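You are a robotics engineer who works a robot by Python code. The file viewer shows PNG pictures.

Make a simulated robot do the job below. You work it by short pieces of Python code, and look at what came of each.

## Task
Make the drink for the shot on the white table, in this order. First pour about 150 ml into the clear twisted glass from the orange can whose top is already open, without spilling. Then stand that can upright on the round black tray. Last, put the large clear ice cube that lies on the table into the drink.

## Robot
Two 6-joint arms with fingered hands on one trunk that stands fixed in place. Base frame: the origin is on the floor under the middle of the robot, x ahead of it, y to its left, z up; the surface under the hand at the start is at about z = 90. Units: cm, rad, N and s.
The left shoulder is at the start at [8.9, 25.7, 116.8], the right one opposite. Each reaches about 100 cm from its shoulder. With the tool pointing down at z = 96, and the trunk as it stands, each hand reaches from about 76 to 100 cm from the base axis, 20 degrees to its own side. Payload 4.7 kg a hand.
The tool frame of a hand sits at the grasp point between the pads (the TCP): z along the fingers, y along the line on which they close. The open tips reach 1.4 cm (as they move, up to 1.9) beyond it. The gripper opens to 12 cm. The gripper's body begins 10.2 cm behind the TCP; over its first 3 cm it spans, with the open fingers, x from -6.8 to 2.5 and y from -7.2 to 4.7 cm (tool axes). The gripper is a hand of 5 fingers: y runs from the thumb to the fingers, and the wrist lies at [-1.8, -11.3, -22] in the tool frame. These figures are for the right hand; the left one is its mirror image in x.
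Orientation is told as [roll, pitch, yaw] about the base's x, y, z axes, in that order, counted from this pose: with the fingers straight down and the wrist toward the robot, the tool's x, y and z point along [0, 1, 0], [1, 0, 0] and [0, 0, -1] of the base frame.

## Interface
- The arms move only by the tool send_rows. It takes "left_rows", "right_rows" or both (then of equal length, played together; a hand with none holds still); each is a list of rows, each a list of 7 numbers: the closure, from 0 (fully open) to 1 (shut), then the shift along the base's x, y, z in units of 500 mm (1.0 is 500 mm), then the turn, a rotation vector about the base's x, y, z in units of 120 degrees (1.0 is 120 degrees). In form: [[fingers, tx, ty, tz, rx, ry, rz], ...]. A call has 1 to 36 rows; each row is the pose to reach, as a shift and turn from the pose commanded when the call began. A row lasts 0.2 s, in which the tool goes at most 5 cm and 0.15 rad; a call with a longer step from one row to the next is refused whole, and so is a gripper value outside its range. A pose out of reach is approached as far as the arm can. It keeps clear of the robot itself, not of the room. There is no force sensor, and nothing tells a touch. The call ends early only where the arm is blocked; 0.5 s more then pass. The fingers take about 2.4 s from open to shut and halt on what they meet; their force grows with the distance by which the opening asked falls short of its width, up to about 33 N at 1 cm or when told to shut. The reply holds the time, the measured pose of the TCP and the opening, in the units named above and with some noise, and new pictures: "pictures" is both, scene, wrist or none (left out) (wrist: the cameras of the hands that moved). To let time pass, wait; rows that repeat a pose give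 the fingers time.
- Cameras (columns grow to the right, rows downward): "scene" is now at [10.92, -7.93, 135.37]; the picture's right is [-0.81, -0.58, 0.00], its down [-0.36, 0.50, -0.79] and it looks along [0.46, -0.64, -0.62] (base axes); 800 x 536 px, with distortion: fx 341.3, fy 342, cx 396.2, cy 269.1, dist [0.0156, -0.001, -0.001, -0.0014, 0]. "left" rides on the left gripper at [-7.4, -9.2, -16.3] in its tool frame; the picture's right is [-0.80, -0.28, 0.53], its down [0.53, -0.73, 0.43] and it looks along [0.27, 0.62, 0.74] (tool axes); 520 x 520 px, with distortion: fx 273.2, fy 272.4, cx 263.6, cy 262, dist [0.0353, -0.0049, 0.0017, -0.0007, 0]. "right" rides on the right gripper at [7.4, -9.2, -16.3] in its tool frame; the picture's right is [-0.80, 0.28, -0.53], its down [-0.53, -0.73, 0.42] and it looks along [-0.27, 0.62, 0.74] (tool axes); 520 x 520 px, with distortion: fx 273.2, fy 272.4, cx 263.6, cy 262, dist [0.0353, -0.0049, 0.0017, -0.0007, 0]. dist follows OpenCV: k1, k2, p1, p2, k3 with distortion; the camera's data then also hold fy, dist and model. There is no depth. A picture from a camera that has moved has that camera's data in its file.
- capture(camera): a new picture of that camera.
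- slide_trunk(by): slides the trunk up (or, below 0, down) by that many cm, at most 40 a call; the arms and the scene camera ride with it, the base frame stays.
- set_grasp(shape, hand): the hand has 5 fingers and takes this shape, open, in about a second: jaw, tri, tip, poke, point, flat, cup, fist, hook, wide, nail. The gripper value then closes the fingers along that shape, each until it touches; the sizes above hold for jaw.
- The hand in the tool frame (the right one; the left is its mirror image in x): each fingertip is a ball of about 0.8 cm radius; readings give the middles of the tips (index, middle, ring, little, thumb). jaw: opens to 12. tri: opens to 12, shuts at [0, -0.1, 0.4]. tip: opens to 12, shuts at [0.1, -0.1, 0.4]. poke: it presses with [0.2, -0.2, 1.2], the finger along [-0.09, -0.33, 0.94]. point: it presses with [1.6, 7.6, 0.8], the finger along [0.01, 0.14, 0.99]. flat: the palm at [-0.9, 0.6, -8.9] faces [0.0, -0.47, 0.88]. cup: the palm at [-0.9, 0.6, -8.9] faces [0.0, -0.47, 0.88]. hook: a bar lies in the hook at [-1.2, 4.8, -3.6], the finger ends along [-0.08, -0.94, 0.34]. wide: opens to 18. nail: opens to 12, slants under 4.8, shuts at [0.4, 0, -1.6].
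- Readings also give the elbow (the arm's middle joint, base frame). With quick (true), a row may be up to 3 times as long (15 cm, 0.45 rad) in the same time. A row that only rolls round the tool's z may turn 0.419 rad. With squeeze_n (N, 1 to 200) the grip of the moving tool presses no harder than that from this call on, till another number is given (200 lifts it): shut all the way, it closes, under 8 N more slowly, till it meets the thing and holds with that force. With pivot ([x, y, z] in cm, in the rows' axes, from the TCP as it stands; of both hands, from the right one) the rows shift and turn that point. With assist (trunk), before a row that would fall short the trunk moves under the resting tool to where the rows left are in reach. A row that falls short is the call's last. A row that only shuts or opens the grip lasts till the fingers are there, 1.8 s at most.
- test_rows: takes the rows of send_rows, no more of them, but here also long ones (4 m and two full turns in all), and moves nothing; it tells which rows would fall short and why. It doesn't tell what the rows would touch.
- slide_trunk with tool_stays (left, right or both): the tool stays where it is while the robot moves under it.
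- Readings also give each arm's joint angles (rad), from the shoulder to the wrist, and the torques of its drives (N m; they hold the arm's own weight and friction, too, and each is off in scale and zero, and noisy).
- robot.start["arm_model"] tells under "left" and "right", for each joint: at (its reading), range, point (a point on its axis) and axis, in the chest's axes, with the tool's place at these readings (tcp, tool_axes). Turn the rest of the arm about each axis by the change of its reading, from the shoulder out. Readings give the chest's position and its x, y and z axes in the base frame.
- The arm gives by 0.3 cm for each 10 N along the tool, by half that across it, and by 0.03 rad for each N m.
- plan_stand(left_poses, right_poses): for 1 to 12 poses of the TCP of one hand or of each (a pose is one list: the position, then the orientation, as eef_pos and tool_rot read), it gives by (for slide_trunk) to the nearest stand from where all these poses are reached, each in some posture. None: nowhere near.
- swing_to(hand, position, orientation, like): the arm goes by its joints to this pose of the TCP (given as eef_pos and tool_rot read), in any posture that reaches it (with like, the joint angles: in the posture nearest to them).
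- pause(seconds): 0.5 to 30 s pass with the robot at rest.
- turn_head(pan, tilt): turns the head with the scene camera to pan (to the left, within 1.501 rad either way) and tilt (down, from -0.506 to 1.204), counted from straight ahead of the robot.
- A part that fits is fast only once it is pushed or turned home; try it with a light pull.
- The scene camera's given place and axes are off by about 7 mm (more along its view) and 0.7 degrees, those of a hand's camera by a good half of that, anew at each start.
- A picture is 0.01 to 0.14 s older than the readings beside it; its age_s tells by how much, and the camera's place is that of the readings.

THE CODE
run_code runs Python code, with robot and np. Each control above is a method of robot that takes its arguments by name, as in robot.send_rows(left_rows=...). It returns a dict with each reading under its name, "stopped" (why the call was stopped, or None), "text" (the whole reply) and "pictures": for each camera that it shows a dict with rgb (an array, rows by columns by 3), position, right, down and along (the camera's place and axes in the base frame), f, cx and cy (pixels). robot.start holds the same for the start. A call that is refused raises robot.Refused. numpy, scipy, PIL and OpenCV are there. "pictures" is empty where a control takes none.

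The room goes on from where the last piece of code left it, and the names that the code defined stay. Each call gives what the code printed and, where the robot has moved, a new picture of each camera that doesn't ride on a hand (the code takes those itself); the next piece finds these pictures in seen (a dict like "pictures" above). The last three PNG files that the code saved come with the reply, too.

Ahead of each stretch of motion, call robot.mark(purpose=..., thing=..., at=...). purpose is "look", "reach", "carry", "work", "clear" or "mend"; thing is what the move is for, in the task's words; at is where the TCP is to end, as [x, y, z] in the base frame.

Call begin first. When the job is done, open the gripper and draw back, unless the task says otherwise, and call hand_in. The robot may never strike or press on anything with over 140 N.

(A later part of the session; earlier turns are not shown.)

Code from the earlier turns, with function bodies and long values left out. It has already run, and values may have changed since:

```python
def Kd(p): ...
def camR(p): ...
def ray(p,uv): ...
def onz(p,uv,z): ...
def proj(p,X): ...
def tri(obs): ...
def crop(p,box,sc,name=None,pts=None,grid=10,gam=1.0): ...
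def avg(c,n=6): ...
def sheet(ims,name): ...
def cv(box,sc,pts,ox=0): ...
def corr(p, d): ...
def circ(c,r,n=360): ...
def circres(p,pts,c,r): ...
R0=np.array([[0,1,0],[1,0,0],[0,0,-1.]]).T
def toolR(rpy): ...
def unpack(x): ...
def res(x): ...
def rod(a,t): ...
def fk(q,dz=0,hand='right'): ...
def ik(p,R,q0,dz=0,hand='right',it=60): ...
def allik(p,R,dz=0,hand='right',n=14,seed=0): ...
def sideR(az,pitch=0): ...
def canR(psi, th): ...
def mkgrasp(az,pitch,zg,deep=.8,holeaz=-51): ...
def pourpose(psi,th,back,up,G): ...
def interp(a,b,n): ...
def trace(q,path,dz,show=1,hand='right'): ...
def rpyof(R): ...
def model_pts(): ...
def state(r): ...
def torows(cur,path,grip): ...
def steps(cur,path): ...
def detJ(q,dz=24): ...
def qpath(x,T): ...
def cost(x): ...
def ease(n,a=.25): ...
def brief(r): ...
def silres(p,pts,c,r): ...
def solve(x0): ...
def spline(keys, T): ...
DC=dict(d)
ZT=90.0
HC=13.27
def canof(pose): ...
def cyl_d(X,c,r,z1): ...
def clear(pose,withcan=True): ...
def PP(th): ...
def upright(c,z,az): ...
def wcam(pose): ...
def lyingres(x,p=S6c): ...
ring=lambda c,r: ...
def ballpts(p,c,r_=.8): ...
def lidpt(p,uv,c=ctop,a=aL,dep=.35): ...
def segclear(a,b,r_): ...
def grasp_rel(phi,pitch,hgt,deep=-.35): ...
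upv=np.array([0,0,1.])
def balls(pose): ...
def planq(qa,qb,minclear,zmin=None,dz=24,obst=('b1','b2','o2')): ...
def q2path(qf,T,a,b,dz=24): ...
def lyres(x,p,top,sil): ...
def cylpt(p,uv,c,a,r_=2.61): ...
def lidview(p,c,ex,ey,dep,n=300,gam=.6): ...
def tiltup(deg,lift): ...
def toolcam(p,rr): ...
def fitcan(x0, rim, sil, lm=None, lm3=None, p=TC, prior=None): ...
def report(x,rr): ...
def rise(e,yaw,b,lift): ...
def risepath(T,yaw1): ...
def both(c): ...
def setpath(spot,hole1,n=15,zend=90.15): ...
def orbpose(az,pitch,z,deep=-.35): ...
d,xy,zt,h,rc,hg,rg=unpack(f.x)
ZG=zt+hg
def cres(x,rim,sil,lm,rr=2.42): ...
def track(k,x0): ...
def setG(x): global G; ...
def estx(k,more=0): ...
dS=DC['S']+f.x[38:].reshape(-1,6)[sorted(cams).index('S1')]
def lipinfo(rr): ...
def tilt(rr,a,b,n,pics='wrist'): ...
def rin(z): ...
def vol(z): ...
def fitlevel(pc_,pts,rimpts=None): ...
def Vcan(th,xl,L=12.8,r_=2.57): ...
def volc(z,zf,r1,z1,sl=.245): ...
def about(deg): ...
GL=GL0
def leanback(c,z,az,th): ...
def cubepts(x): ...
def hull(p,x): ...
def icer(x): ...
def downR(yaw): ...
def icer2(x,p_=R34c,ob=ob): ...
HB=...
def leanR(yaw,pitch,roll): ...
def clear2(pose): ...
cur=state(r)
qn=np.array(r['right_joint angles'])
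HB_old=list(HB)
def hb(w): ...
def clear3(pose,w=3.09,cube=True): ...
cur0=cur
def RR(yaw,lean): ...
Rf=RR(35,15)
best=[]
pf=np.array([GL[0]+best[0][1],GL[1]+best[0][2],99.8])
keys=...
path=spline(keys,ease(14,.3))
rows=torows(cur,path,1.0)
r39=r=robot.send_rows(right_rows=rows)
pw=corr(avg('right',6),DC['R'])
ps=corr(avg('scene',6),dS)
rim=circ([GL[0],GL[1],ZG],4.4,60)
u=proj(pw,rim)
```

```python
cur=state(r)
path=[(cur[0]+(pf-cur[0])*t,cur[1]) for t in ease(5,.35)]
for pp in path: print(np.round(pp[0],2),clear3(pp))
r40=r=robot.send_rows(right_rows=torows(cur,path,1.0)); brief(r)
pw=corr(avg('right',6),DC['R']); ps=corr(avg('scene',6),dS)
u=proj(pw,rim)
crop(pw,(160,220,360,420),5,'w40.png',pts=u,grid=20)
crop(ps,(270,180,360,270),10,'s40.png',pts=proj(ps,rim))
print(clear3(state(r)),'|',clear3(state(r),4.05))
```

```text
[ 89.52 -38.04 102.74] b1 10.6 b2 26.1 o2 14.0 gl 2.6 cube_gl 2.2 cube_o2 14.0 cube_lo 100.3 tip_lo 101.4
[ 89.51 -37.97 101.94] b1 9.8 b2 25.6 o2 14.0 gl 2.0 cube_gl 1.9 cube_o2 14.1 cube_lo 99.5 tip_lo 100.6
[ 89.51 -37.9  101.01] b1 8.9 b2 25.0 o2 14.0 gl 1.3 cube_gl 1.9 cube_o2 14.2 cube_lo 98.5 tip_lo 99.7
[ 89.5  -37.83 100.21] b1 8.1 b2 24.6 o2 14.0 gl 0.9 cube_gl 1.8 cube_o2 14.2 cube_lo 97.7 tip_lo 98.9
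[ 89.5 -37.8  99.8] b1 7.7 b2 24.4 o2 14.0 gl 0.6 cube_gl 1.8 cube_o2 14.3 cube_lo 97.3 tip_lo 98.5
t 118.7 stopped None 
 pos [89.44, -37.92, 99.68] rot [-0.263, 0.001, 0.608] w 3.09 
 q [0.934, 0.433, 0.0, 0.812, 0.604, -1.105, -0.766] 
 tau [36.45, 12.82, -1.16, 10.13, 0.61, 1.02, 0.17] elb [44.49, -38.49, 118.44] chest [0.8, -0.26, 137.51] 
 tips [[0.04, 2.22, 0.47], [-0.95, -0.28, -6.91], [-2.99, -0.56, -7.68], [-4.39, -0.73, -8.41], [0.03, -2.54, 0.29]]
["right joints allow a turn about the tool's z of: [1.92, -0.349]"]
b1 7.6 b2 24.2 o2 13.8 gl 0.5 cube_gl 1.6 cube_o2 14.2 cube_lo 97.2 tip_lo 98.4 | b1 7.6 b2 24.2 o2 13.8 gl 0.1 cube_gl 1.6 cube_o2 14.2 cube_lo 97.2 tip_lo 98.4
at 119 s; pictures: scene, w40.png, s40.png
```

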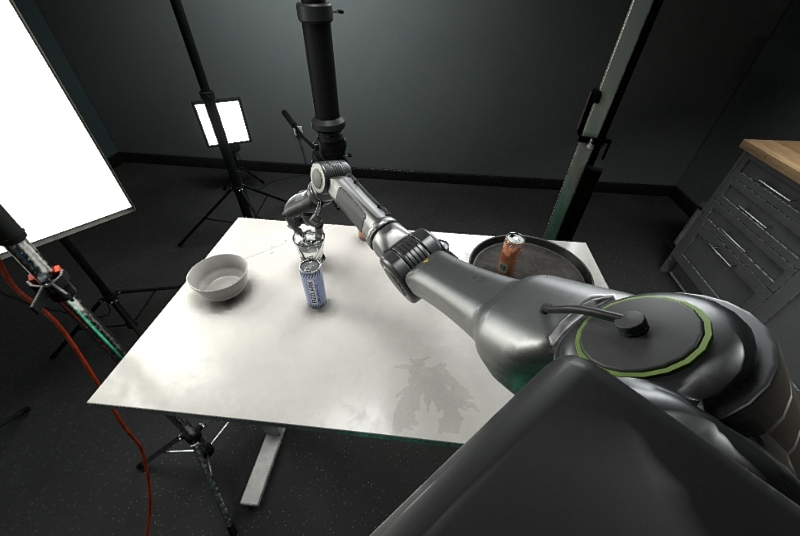

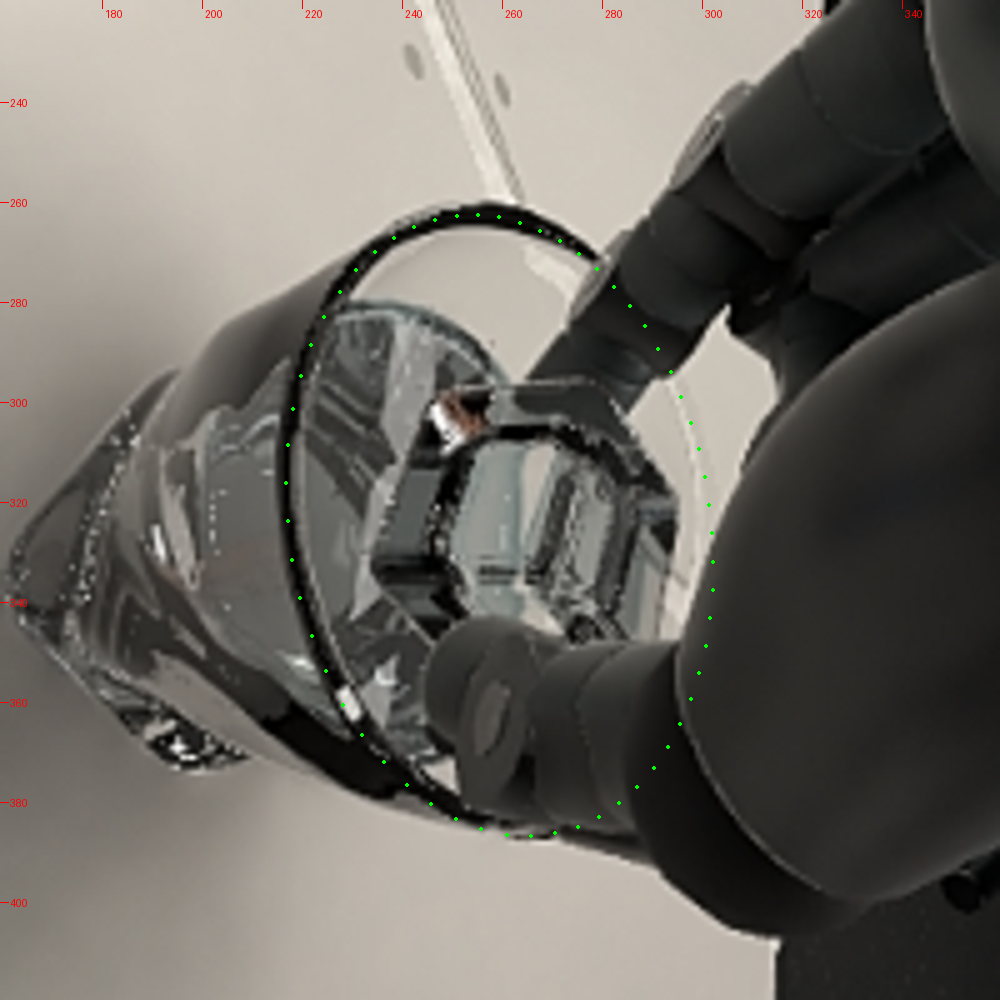

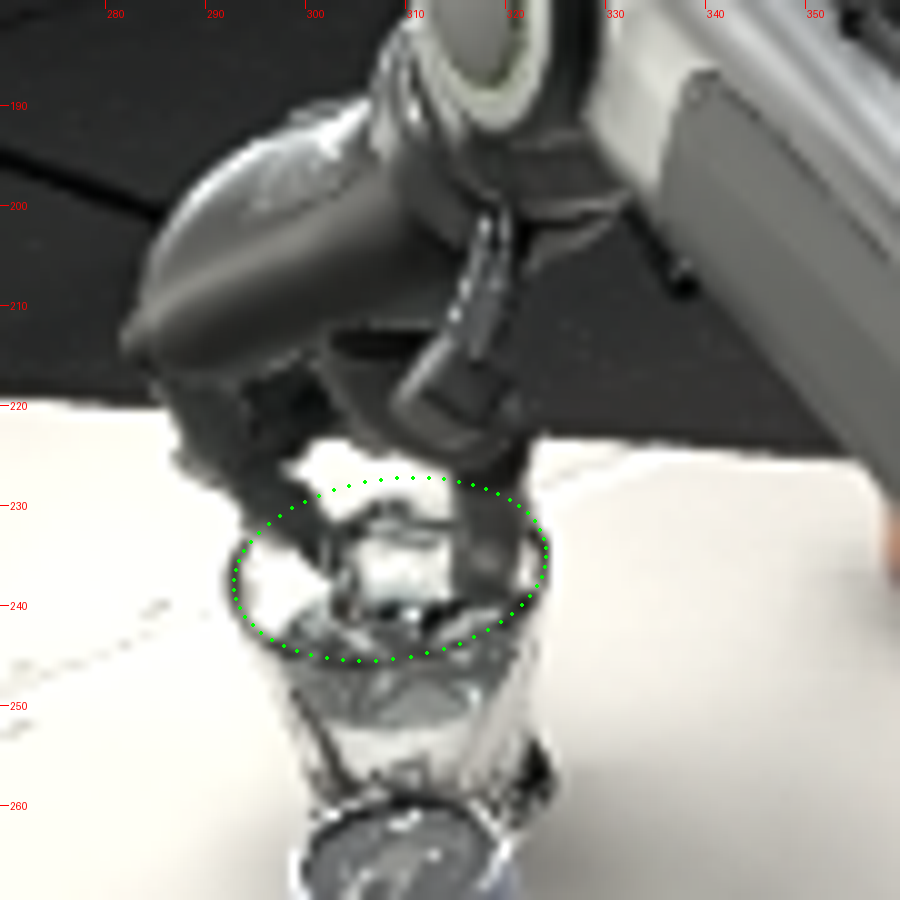

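```python
robot.mark(purpose='clear',thing='large clear ice cube',at=[80.0,-48.0,116.0])
r41=r=robot.send_rows(right_rows=[[0.672,0,0,0,0,0,0]]); brief(r)
pw=corr(avg('right',6),DC['R']); ps=corr(avg('scene',6),dS)
u=proj(pw,rim)
crop(pw,(150,220,350,420),5,'w41.png',pts=u,grid=20)
crop(ps,(270,180,360,270),10,'s41.png',pts=proj(ps,rim))
```

```text
t 120.7 stopped None 
 pos [89.5, -37.71, 99.77] rot [-0.265, -0.001, 0.608] w 3.95 
 q [0.932, 0.431, 0.0, 0.815, 0.602, -1.107, -0.764] 
 tau [35.04, 13.6, -1.14, 10.24, 0.43, 0.91, 0.19] elb [44.79, -38.38, 118.37] chest [0.77, -0.18, 137.53] 
 tips [[0.03, 2.82, 0.44], [-1.03, -0.46, -6.24], [-2.88, -0.79, -6.92], [-4.28, -0.98, -7.81], [0.09, -2.81, 0.32]]
["right joints allow a turn about the tool's z of: [1.92, -0.349]"]
at 121 s; pictures: scene, w41.png, s41.png
```

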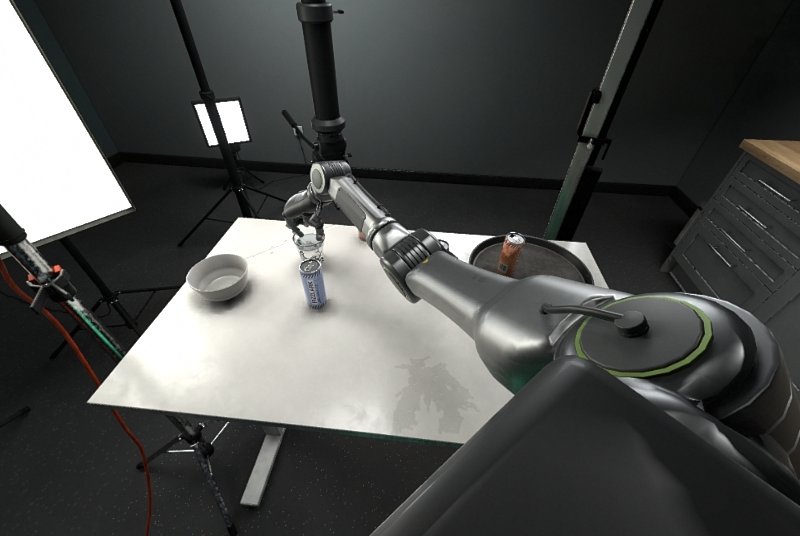

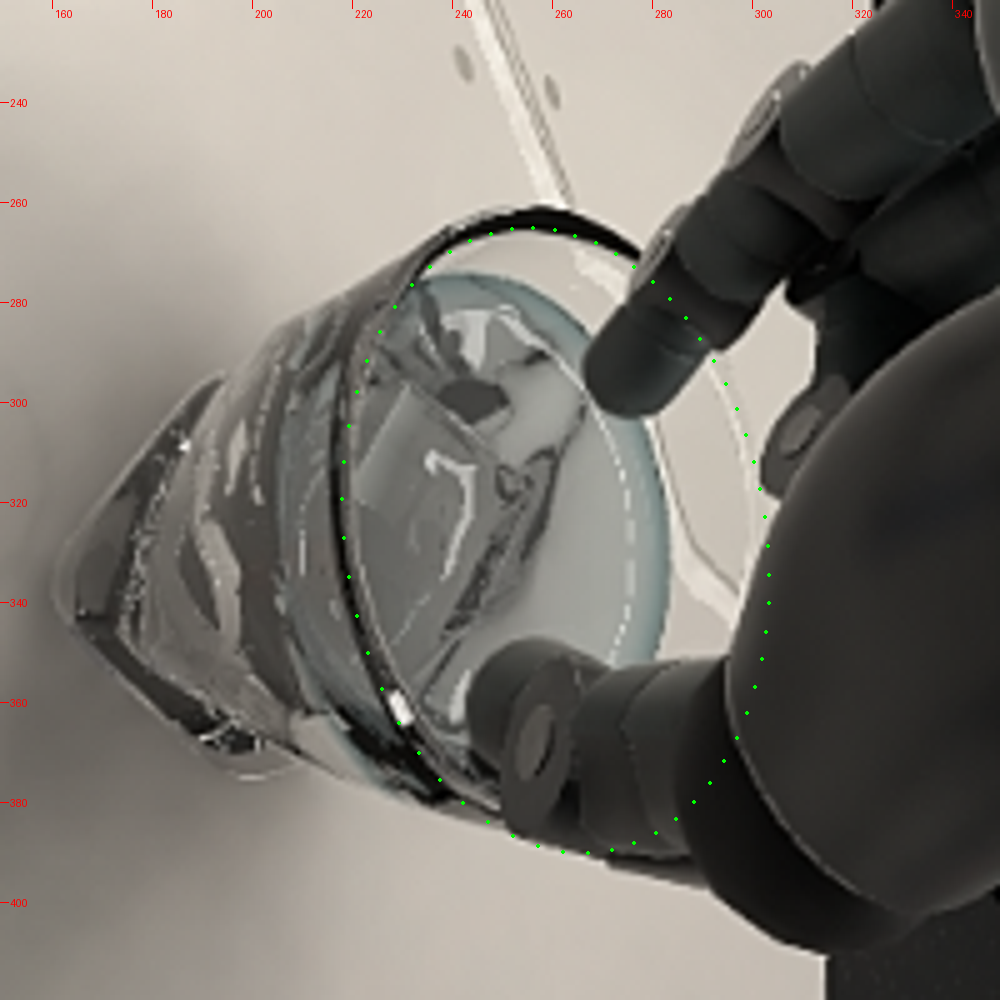

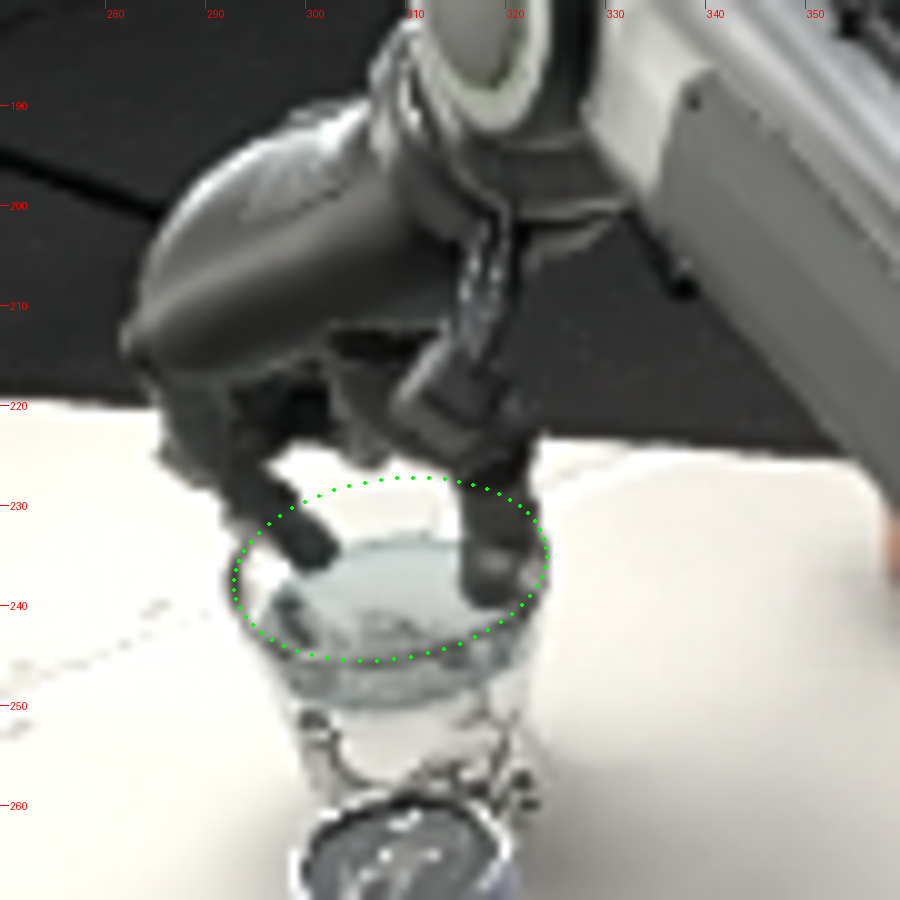

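```python
cur=state(r); qn=np.array(r['right_joint angles'])
end=(np.array([80.0,-45.0,116.0]),cur[1])
keys=[cur,(cur[0]+[0,0,4.5],cur[1]),(cur[0]+[-1.2,-1.0,9.5],cur[1]),end]
path=spline(keys,ease(12,.3))
g=[0.672 if pp[0][2]<104.0 else None for pp in path]
k=g.index(None); g[k:]=list(np.linspace(0.672,0,len(path)-k+1)[1:])
for pp,c in zip(path,g): print(np.round(pp[0],1),round(c,2),clear3(pp,12*(1-c),False))
print(steps(cur,path).max(0)); trace(qn,path,24,4)
rows=torows(cur,path,g)
t=robot.test_rows(right_rows=rows)['text'];print(t)
if t.startswith('every row is in reach'):
    robot.mark(purpose='clear',thing='large clear ice cube and glass',at=[float(v) for v in end[0]])
    r42=r=robot.send_rows(right_rows=rows); brief(r)
    pw=corr(avg('right',6),DC['R']); ps=corr(avg('scene',8),dS)
    u=proj(pw,rim);print(u.min(0),u.max(0))
    crop(pw,(0,0,520,520),2,'w42.png',pts=u,grid=40)
    crop(ps,(170,180,610,450),3,'s42.png',pts=proj(ps,rim),grid=20)
```

```text
[ 89.5 -37.7 100.5] 0.67 b1 8.3 b2 24.8 o2 14.1 gl 0.7 tip_lo 99.2
[ 89.5 -37.7 101.8] 0.67 b1 9.6 b2 25.6 o2 14.1 gl 1.7 tip_lo 100.5
[ 89.5 -37.7 103.8] 0.67 b1 11.4 b2 26.9 o2 14.4 gl 3.4 tip_lo 102.5
[ 89.3 -37.9 106.2] 0.6 b1 12.5 b2 28.4 o2 14.4 gl 5.6 tip_lo 104.8
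[ 88.6 -38.4 108.4] 0.52 b1 13.3 b2 28.7 o2 14.4 gl 7.9 tip_lo 107.1
[ 87.8 -39.1 110.2] 0.45 b1 13.9 b2 28.0 o2 14.5 gl 9.8 tip_lo 108.9
[ 86.7 -40.  111.8] 0.37 b1 14.6 b2 27.0 o2 14.8 gl 11.6 tip_lo 110.5
[ 85.3 -41.1 113.3] 0.3 b1 15.6 b2 25.4 o2 15.4 gl 13.1 tip_lo 112.0
[ 83.6 -42.3 114.5] 0.22 b1 16.8 b2 23.5 o2 16.2 gl 14.0 tip_lo 113.2
[ 81.9 -43.6 115.4] 0.15 b1 17.5 b2 21.7 o2 17.1 gl 14.7 tip_lo 114.1
[ 80.7 -44.5 115.8] 0.07 b1 17.6 b2 20.3 o2 17.7 gl 15.1 tip_lo 114.5
[ 80. -45. 116.] 0.0 b1 17.6 b2 19.4 o2 17.7 gl 15.3 tip_lo 114.7
[2.48 0.  ]
0 [ 89.5  -37.71 100.46] [ 0.96  0.43  0.    0.77  0.6  -1.09 -0.78] e0.000 dq0.05 elb [ 45.32 -38.27 119.3 ] wr [ 77.86 -40.87 122.18]
4 [ 88.63 -38.44 108.45] [ 0.98  0.49  0.    0.94  0.61 -1.27 -0.69] e0.000 dq0.06 elb [ 45.54 -40.17 121.06] wr [ 76.99 -41.59 130.16]
8 [ 83.56 -42.34 114.51] [ 0.91  0.61  0.    1.21  0.71 -1.46 -0.6 ] e0.000 dq0.07 elb [ 42.95 -45.57 120.89] wr [ 71.92 -45.5  136.22]
11 [ 80. -45. 116.] [ 0.85  0.69  0.    1.34  0.79 -1.52 -0.56] e0.000 dq0.02 elb [ 40.47 -49.18 120.53] wr [ 68.36 -48.16 137.71]
every row is in reach
right fingertips at the last pose, as now bent (base frame): [[82.4, -43.5, 115.4], [79.2, -44.8, 122.2], [79.9, -46.3, 123.4], [80.5, -47.3, 124.6], [77.7, -46.7, 115.6]]
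t 123.7 stopped None 
 pos [79.85, -45.01, 116.09] rot [-0.265, -0.001, 0.608] w 10.3 
 q [0.838, 0.703, 0.0, 1.375, 0.803, -1.529, -0.536] 
 tau [31.74, 16.97, -1.01, 7.64, 0.28, 0.95, 0.18] elb [39.95, -49.39, 120.37] chest [0.62, -0.4, 137.53] 
 tips [[0.03, 6.01, 0.5], [-1.01, -0.49, -5.75], [-2.99, -0.86, -6.59], [-4.36, -1.07, -7.42], [0.04, -6.04, 0.43]]
["right joints allow a turn about the tool's z of: [2.269, -1.222]"]
[172.75 228.64] [227.42 289.9 ]
at 124 s; pictures: scene, w42.png, s42.png
```

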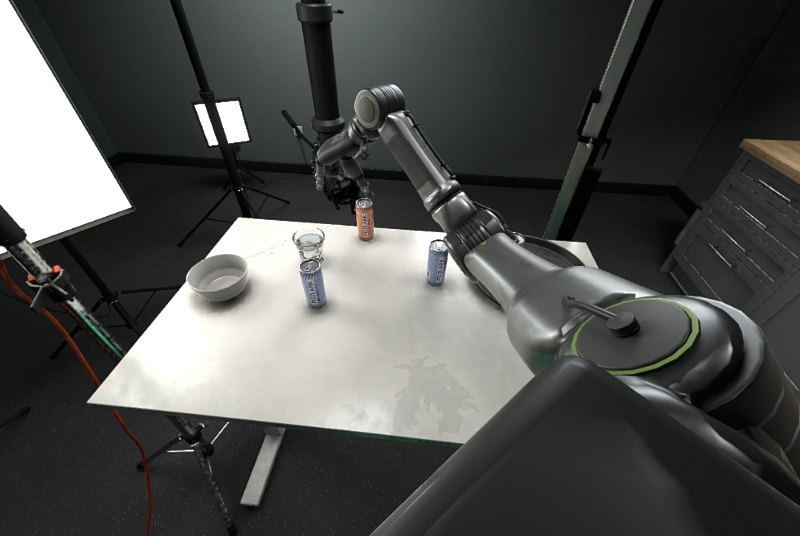

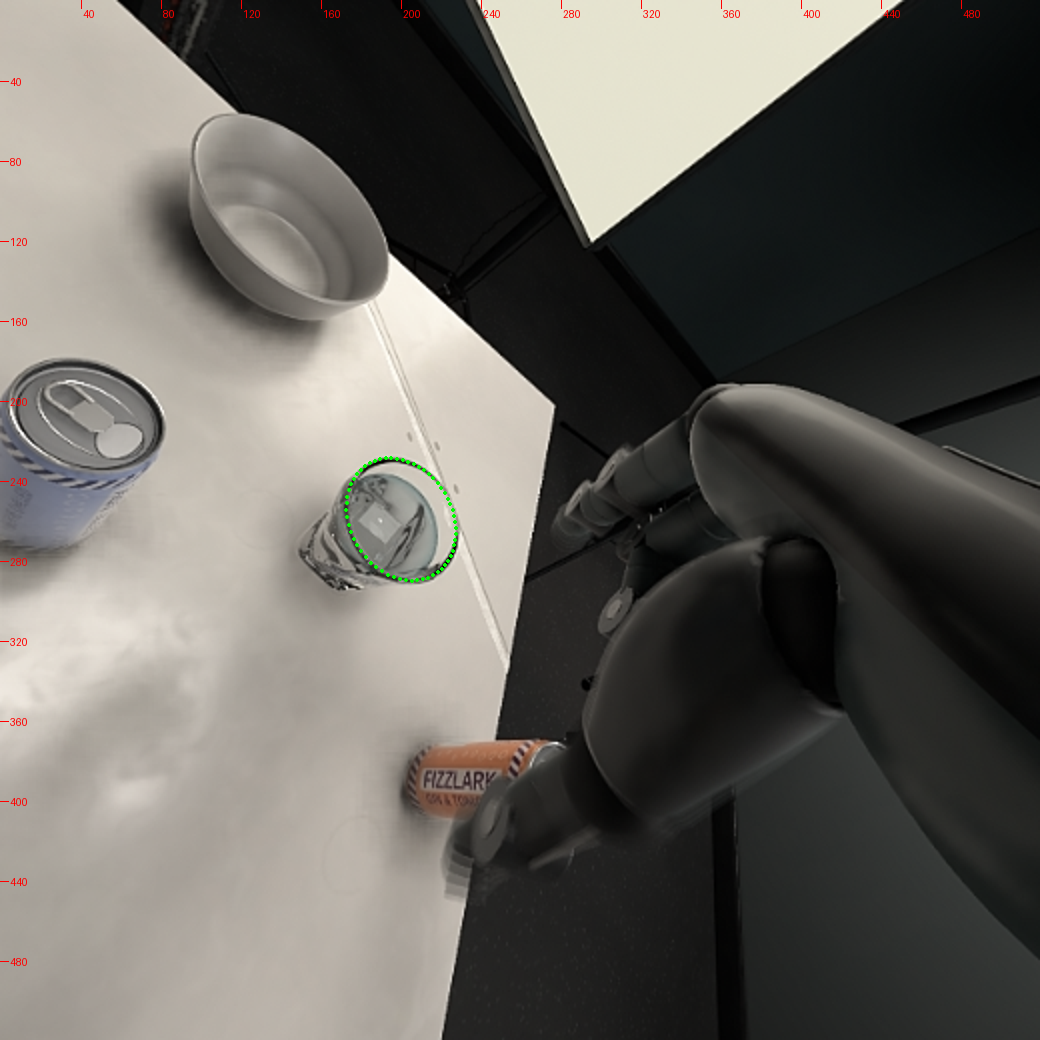

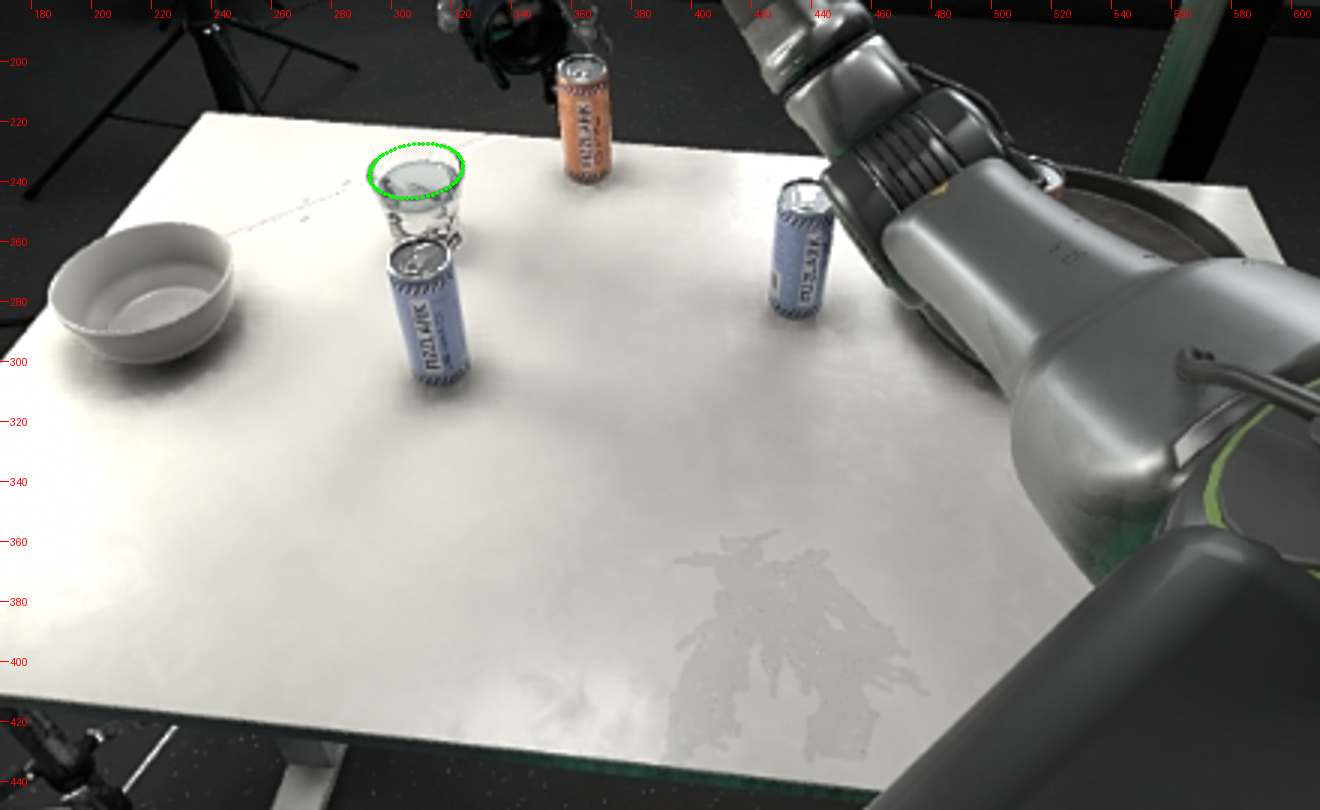

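```python
pw=corr(avg('right',6),DC['R']); ps=corr(avg('scene',8),dS); pl=avg('left',6)
crop(pw,(135,205,255,325),8,'w43.png',grid=0)
top=circ([49,-78.6,104.0],2.5,24)
a=crop(ps,(470,205,570,305),6,pts=proj(ps,top),grid=0)
pts=np.vstack([proj(ps,circ([xy[n][0],xy[n][1],103.3],2.4,24)) for n in ('b1','b2','o2')])
b=crop(ps,(280,180,480,330),4,pts=pts,grid=0)
sheet([a,b],'s43.png')
print(proj(pl,[[49,-78.6,98]]))
crop(pl,(0,0,520,520),2,'l43.png',grid=0)
```

```text
[[989.91 343.56]]
at 124 s; pictures: w43.png, s43.png, l43.png
```

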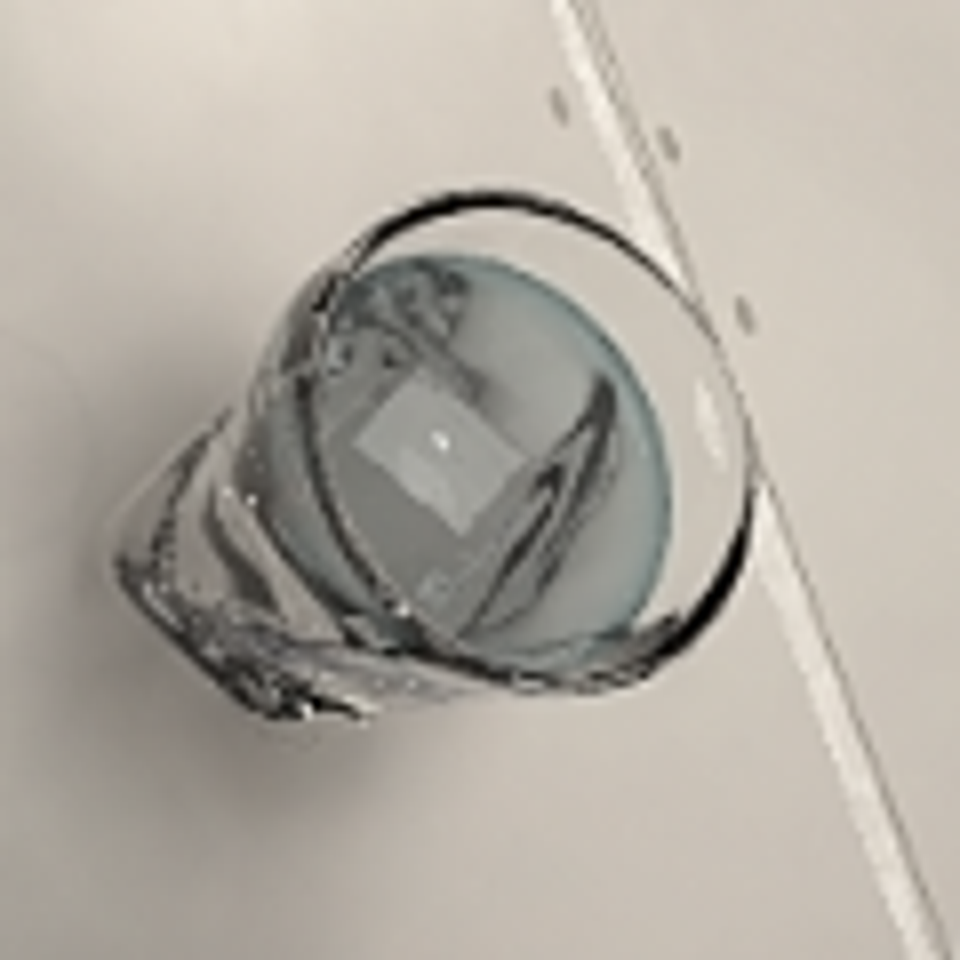

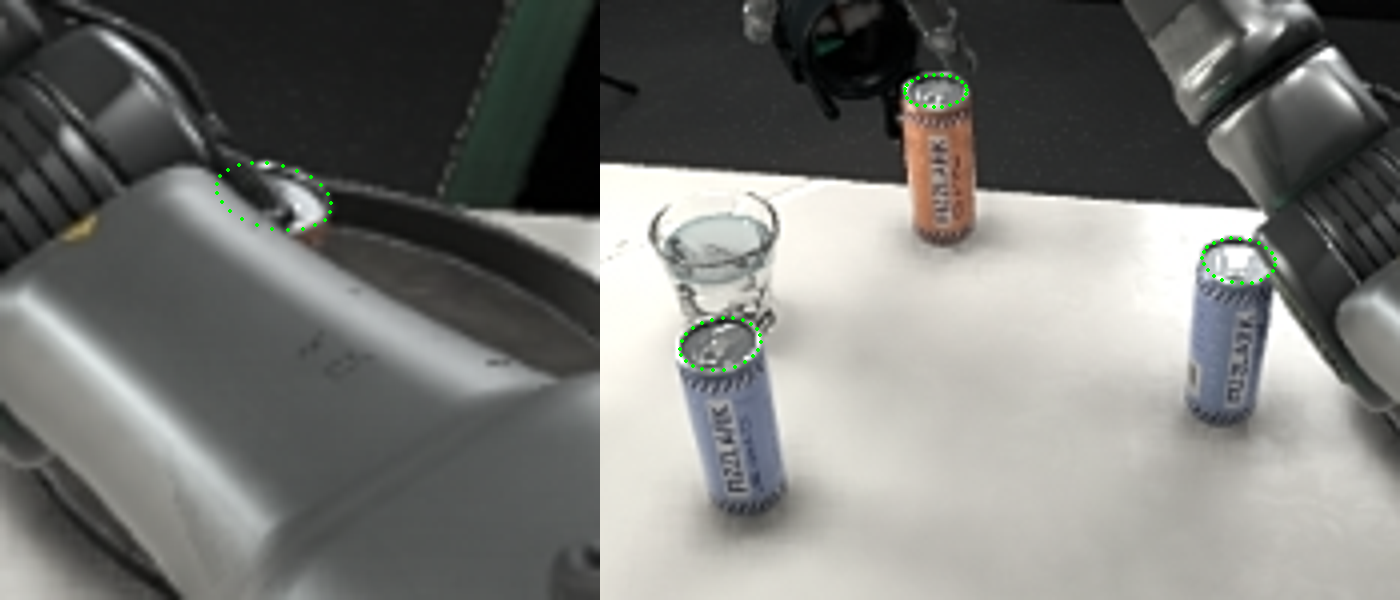

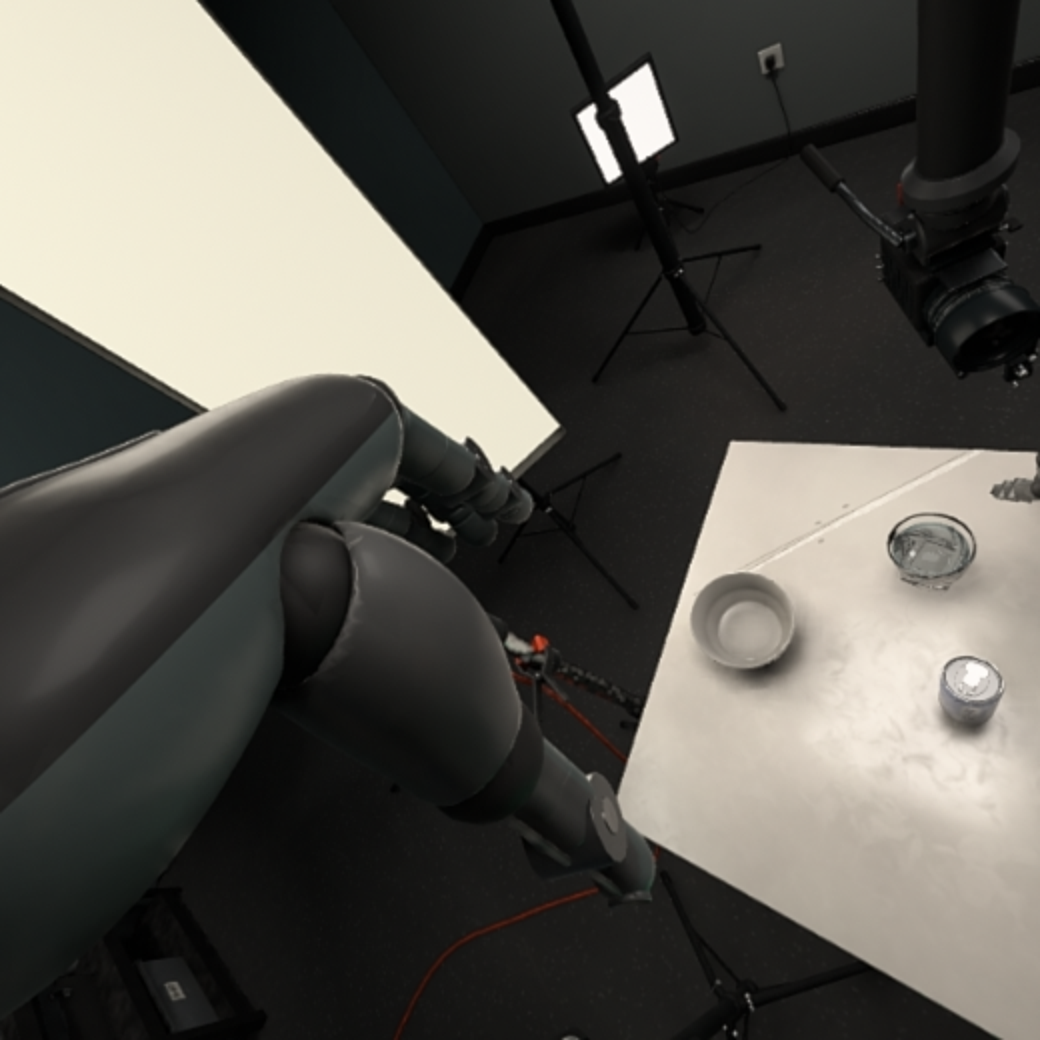

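Request:
hand_in()

```text
Handed in.
```

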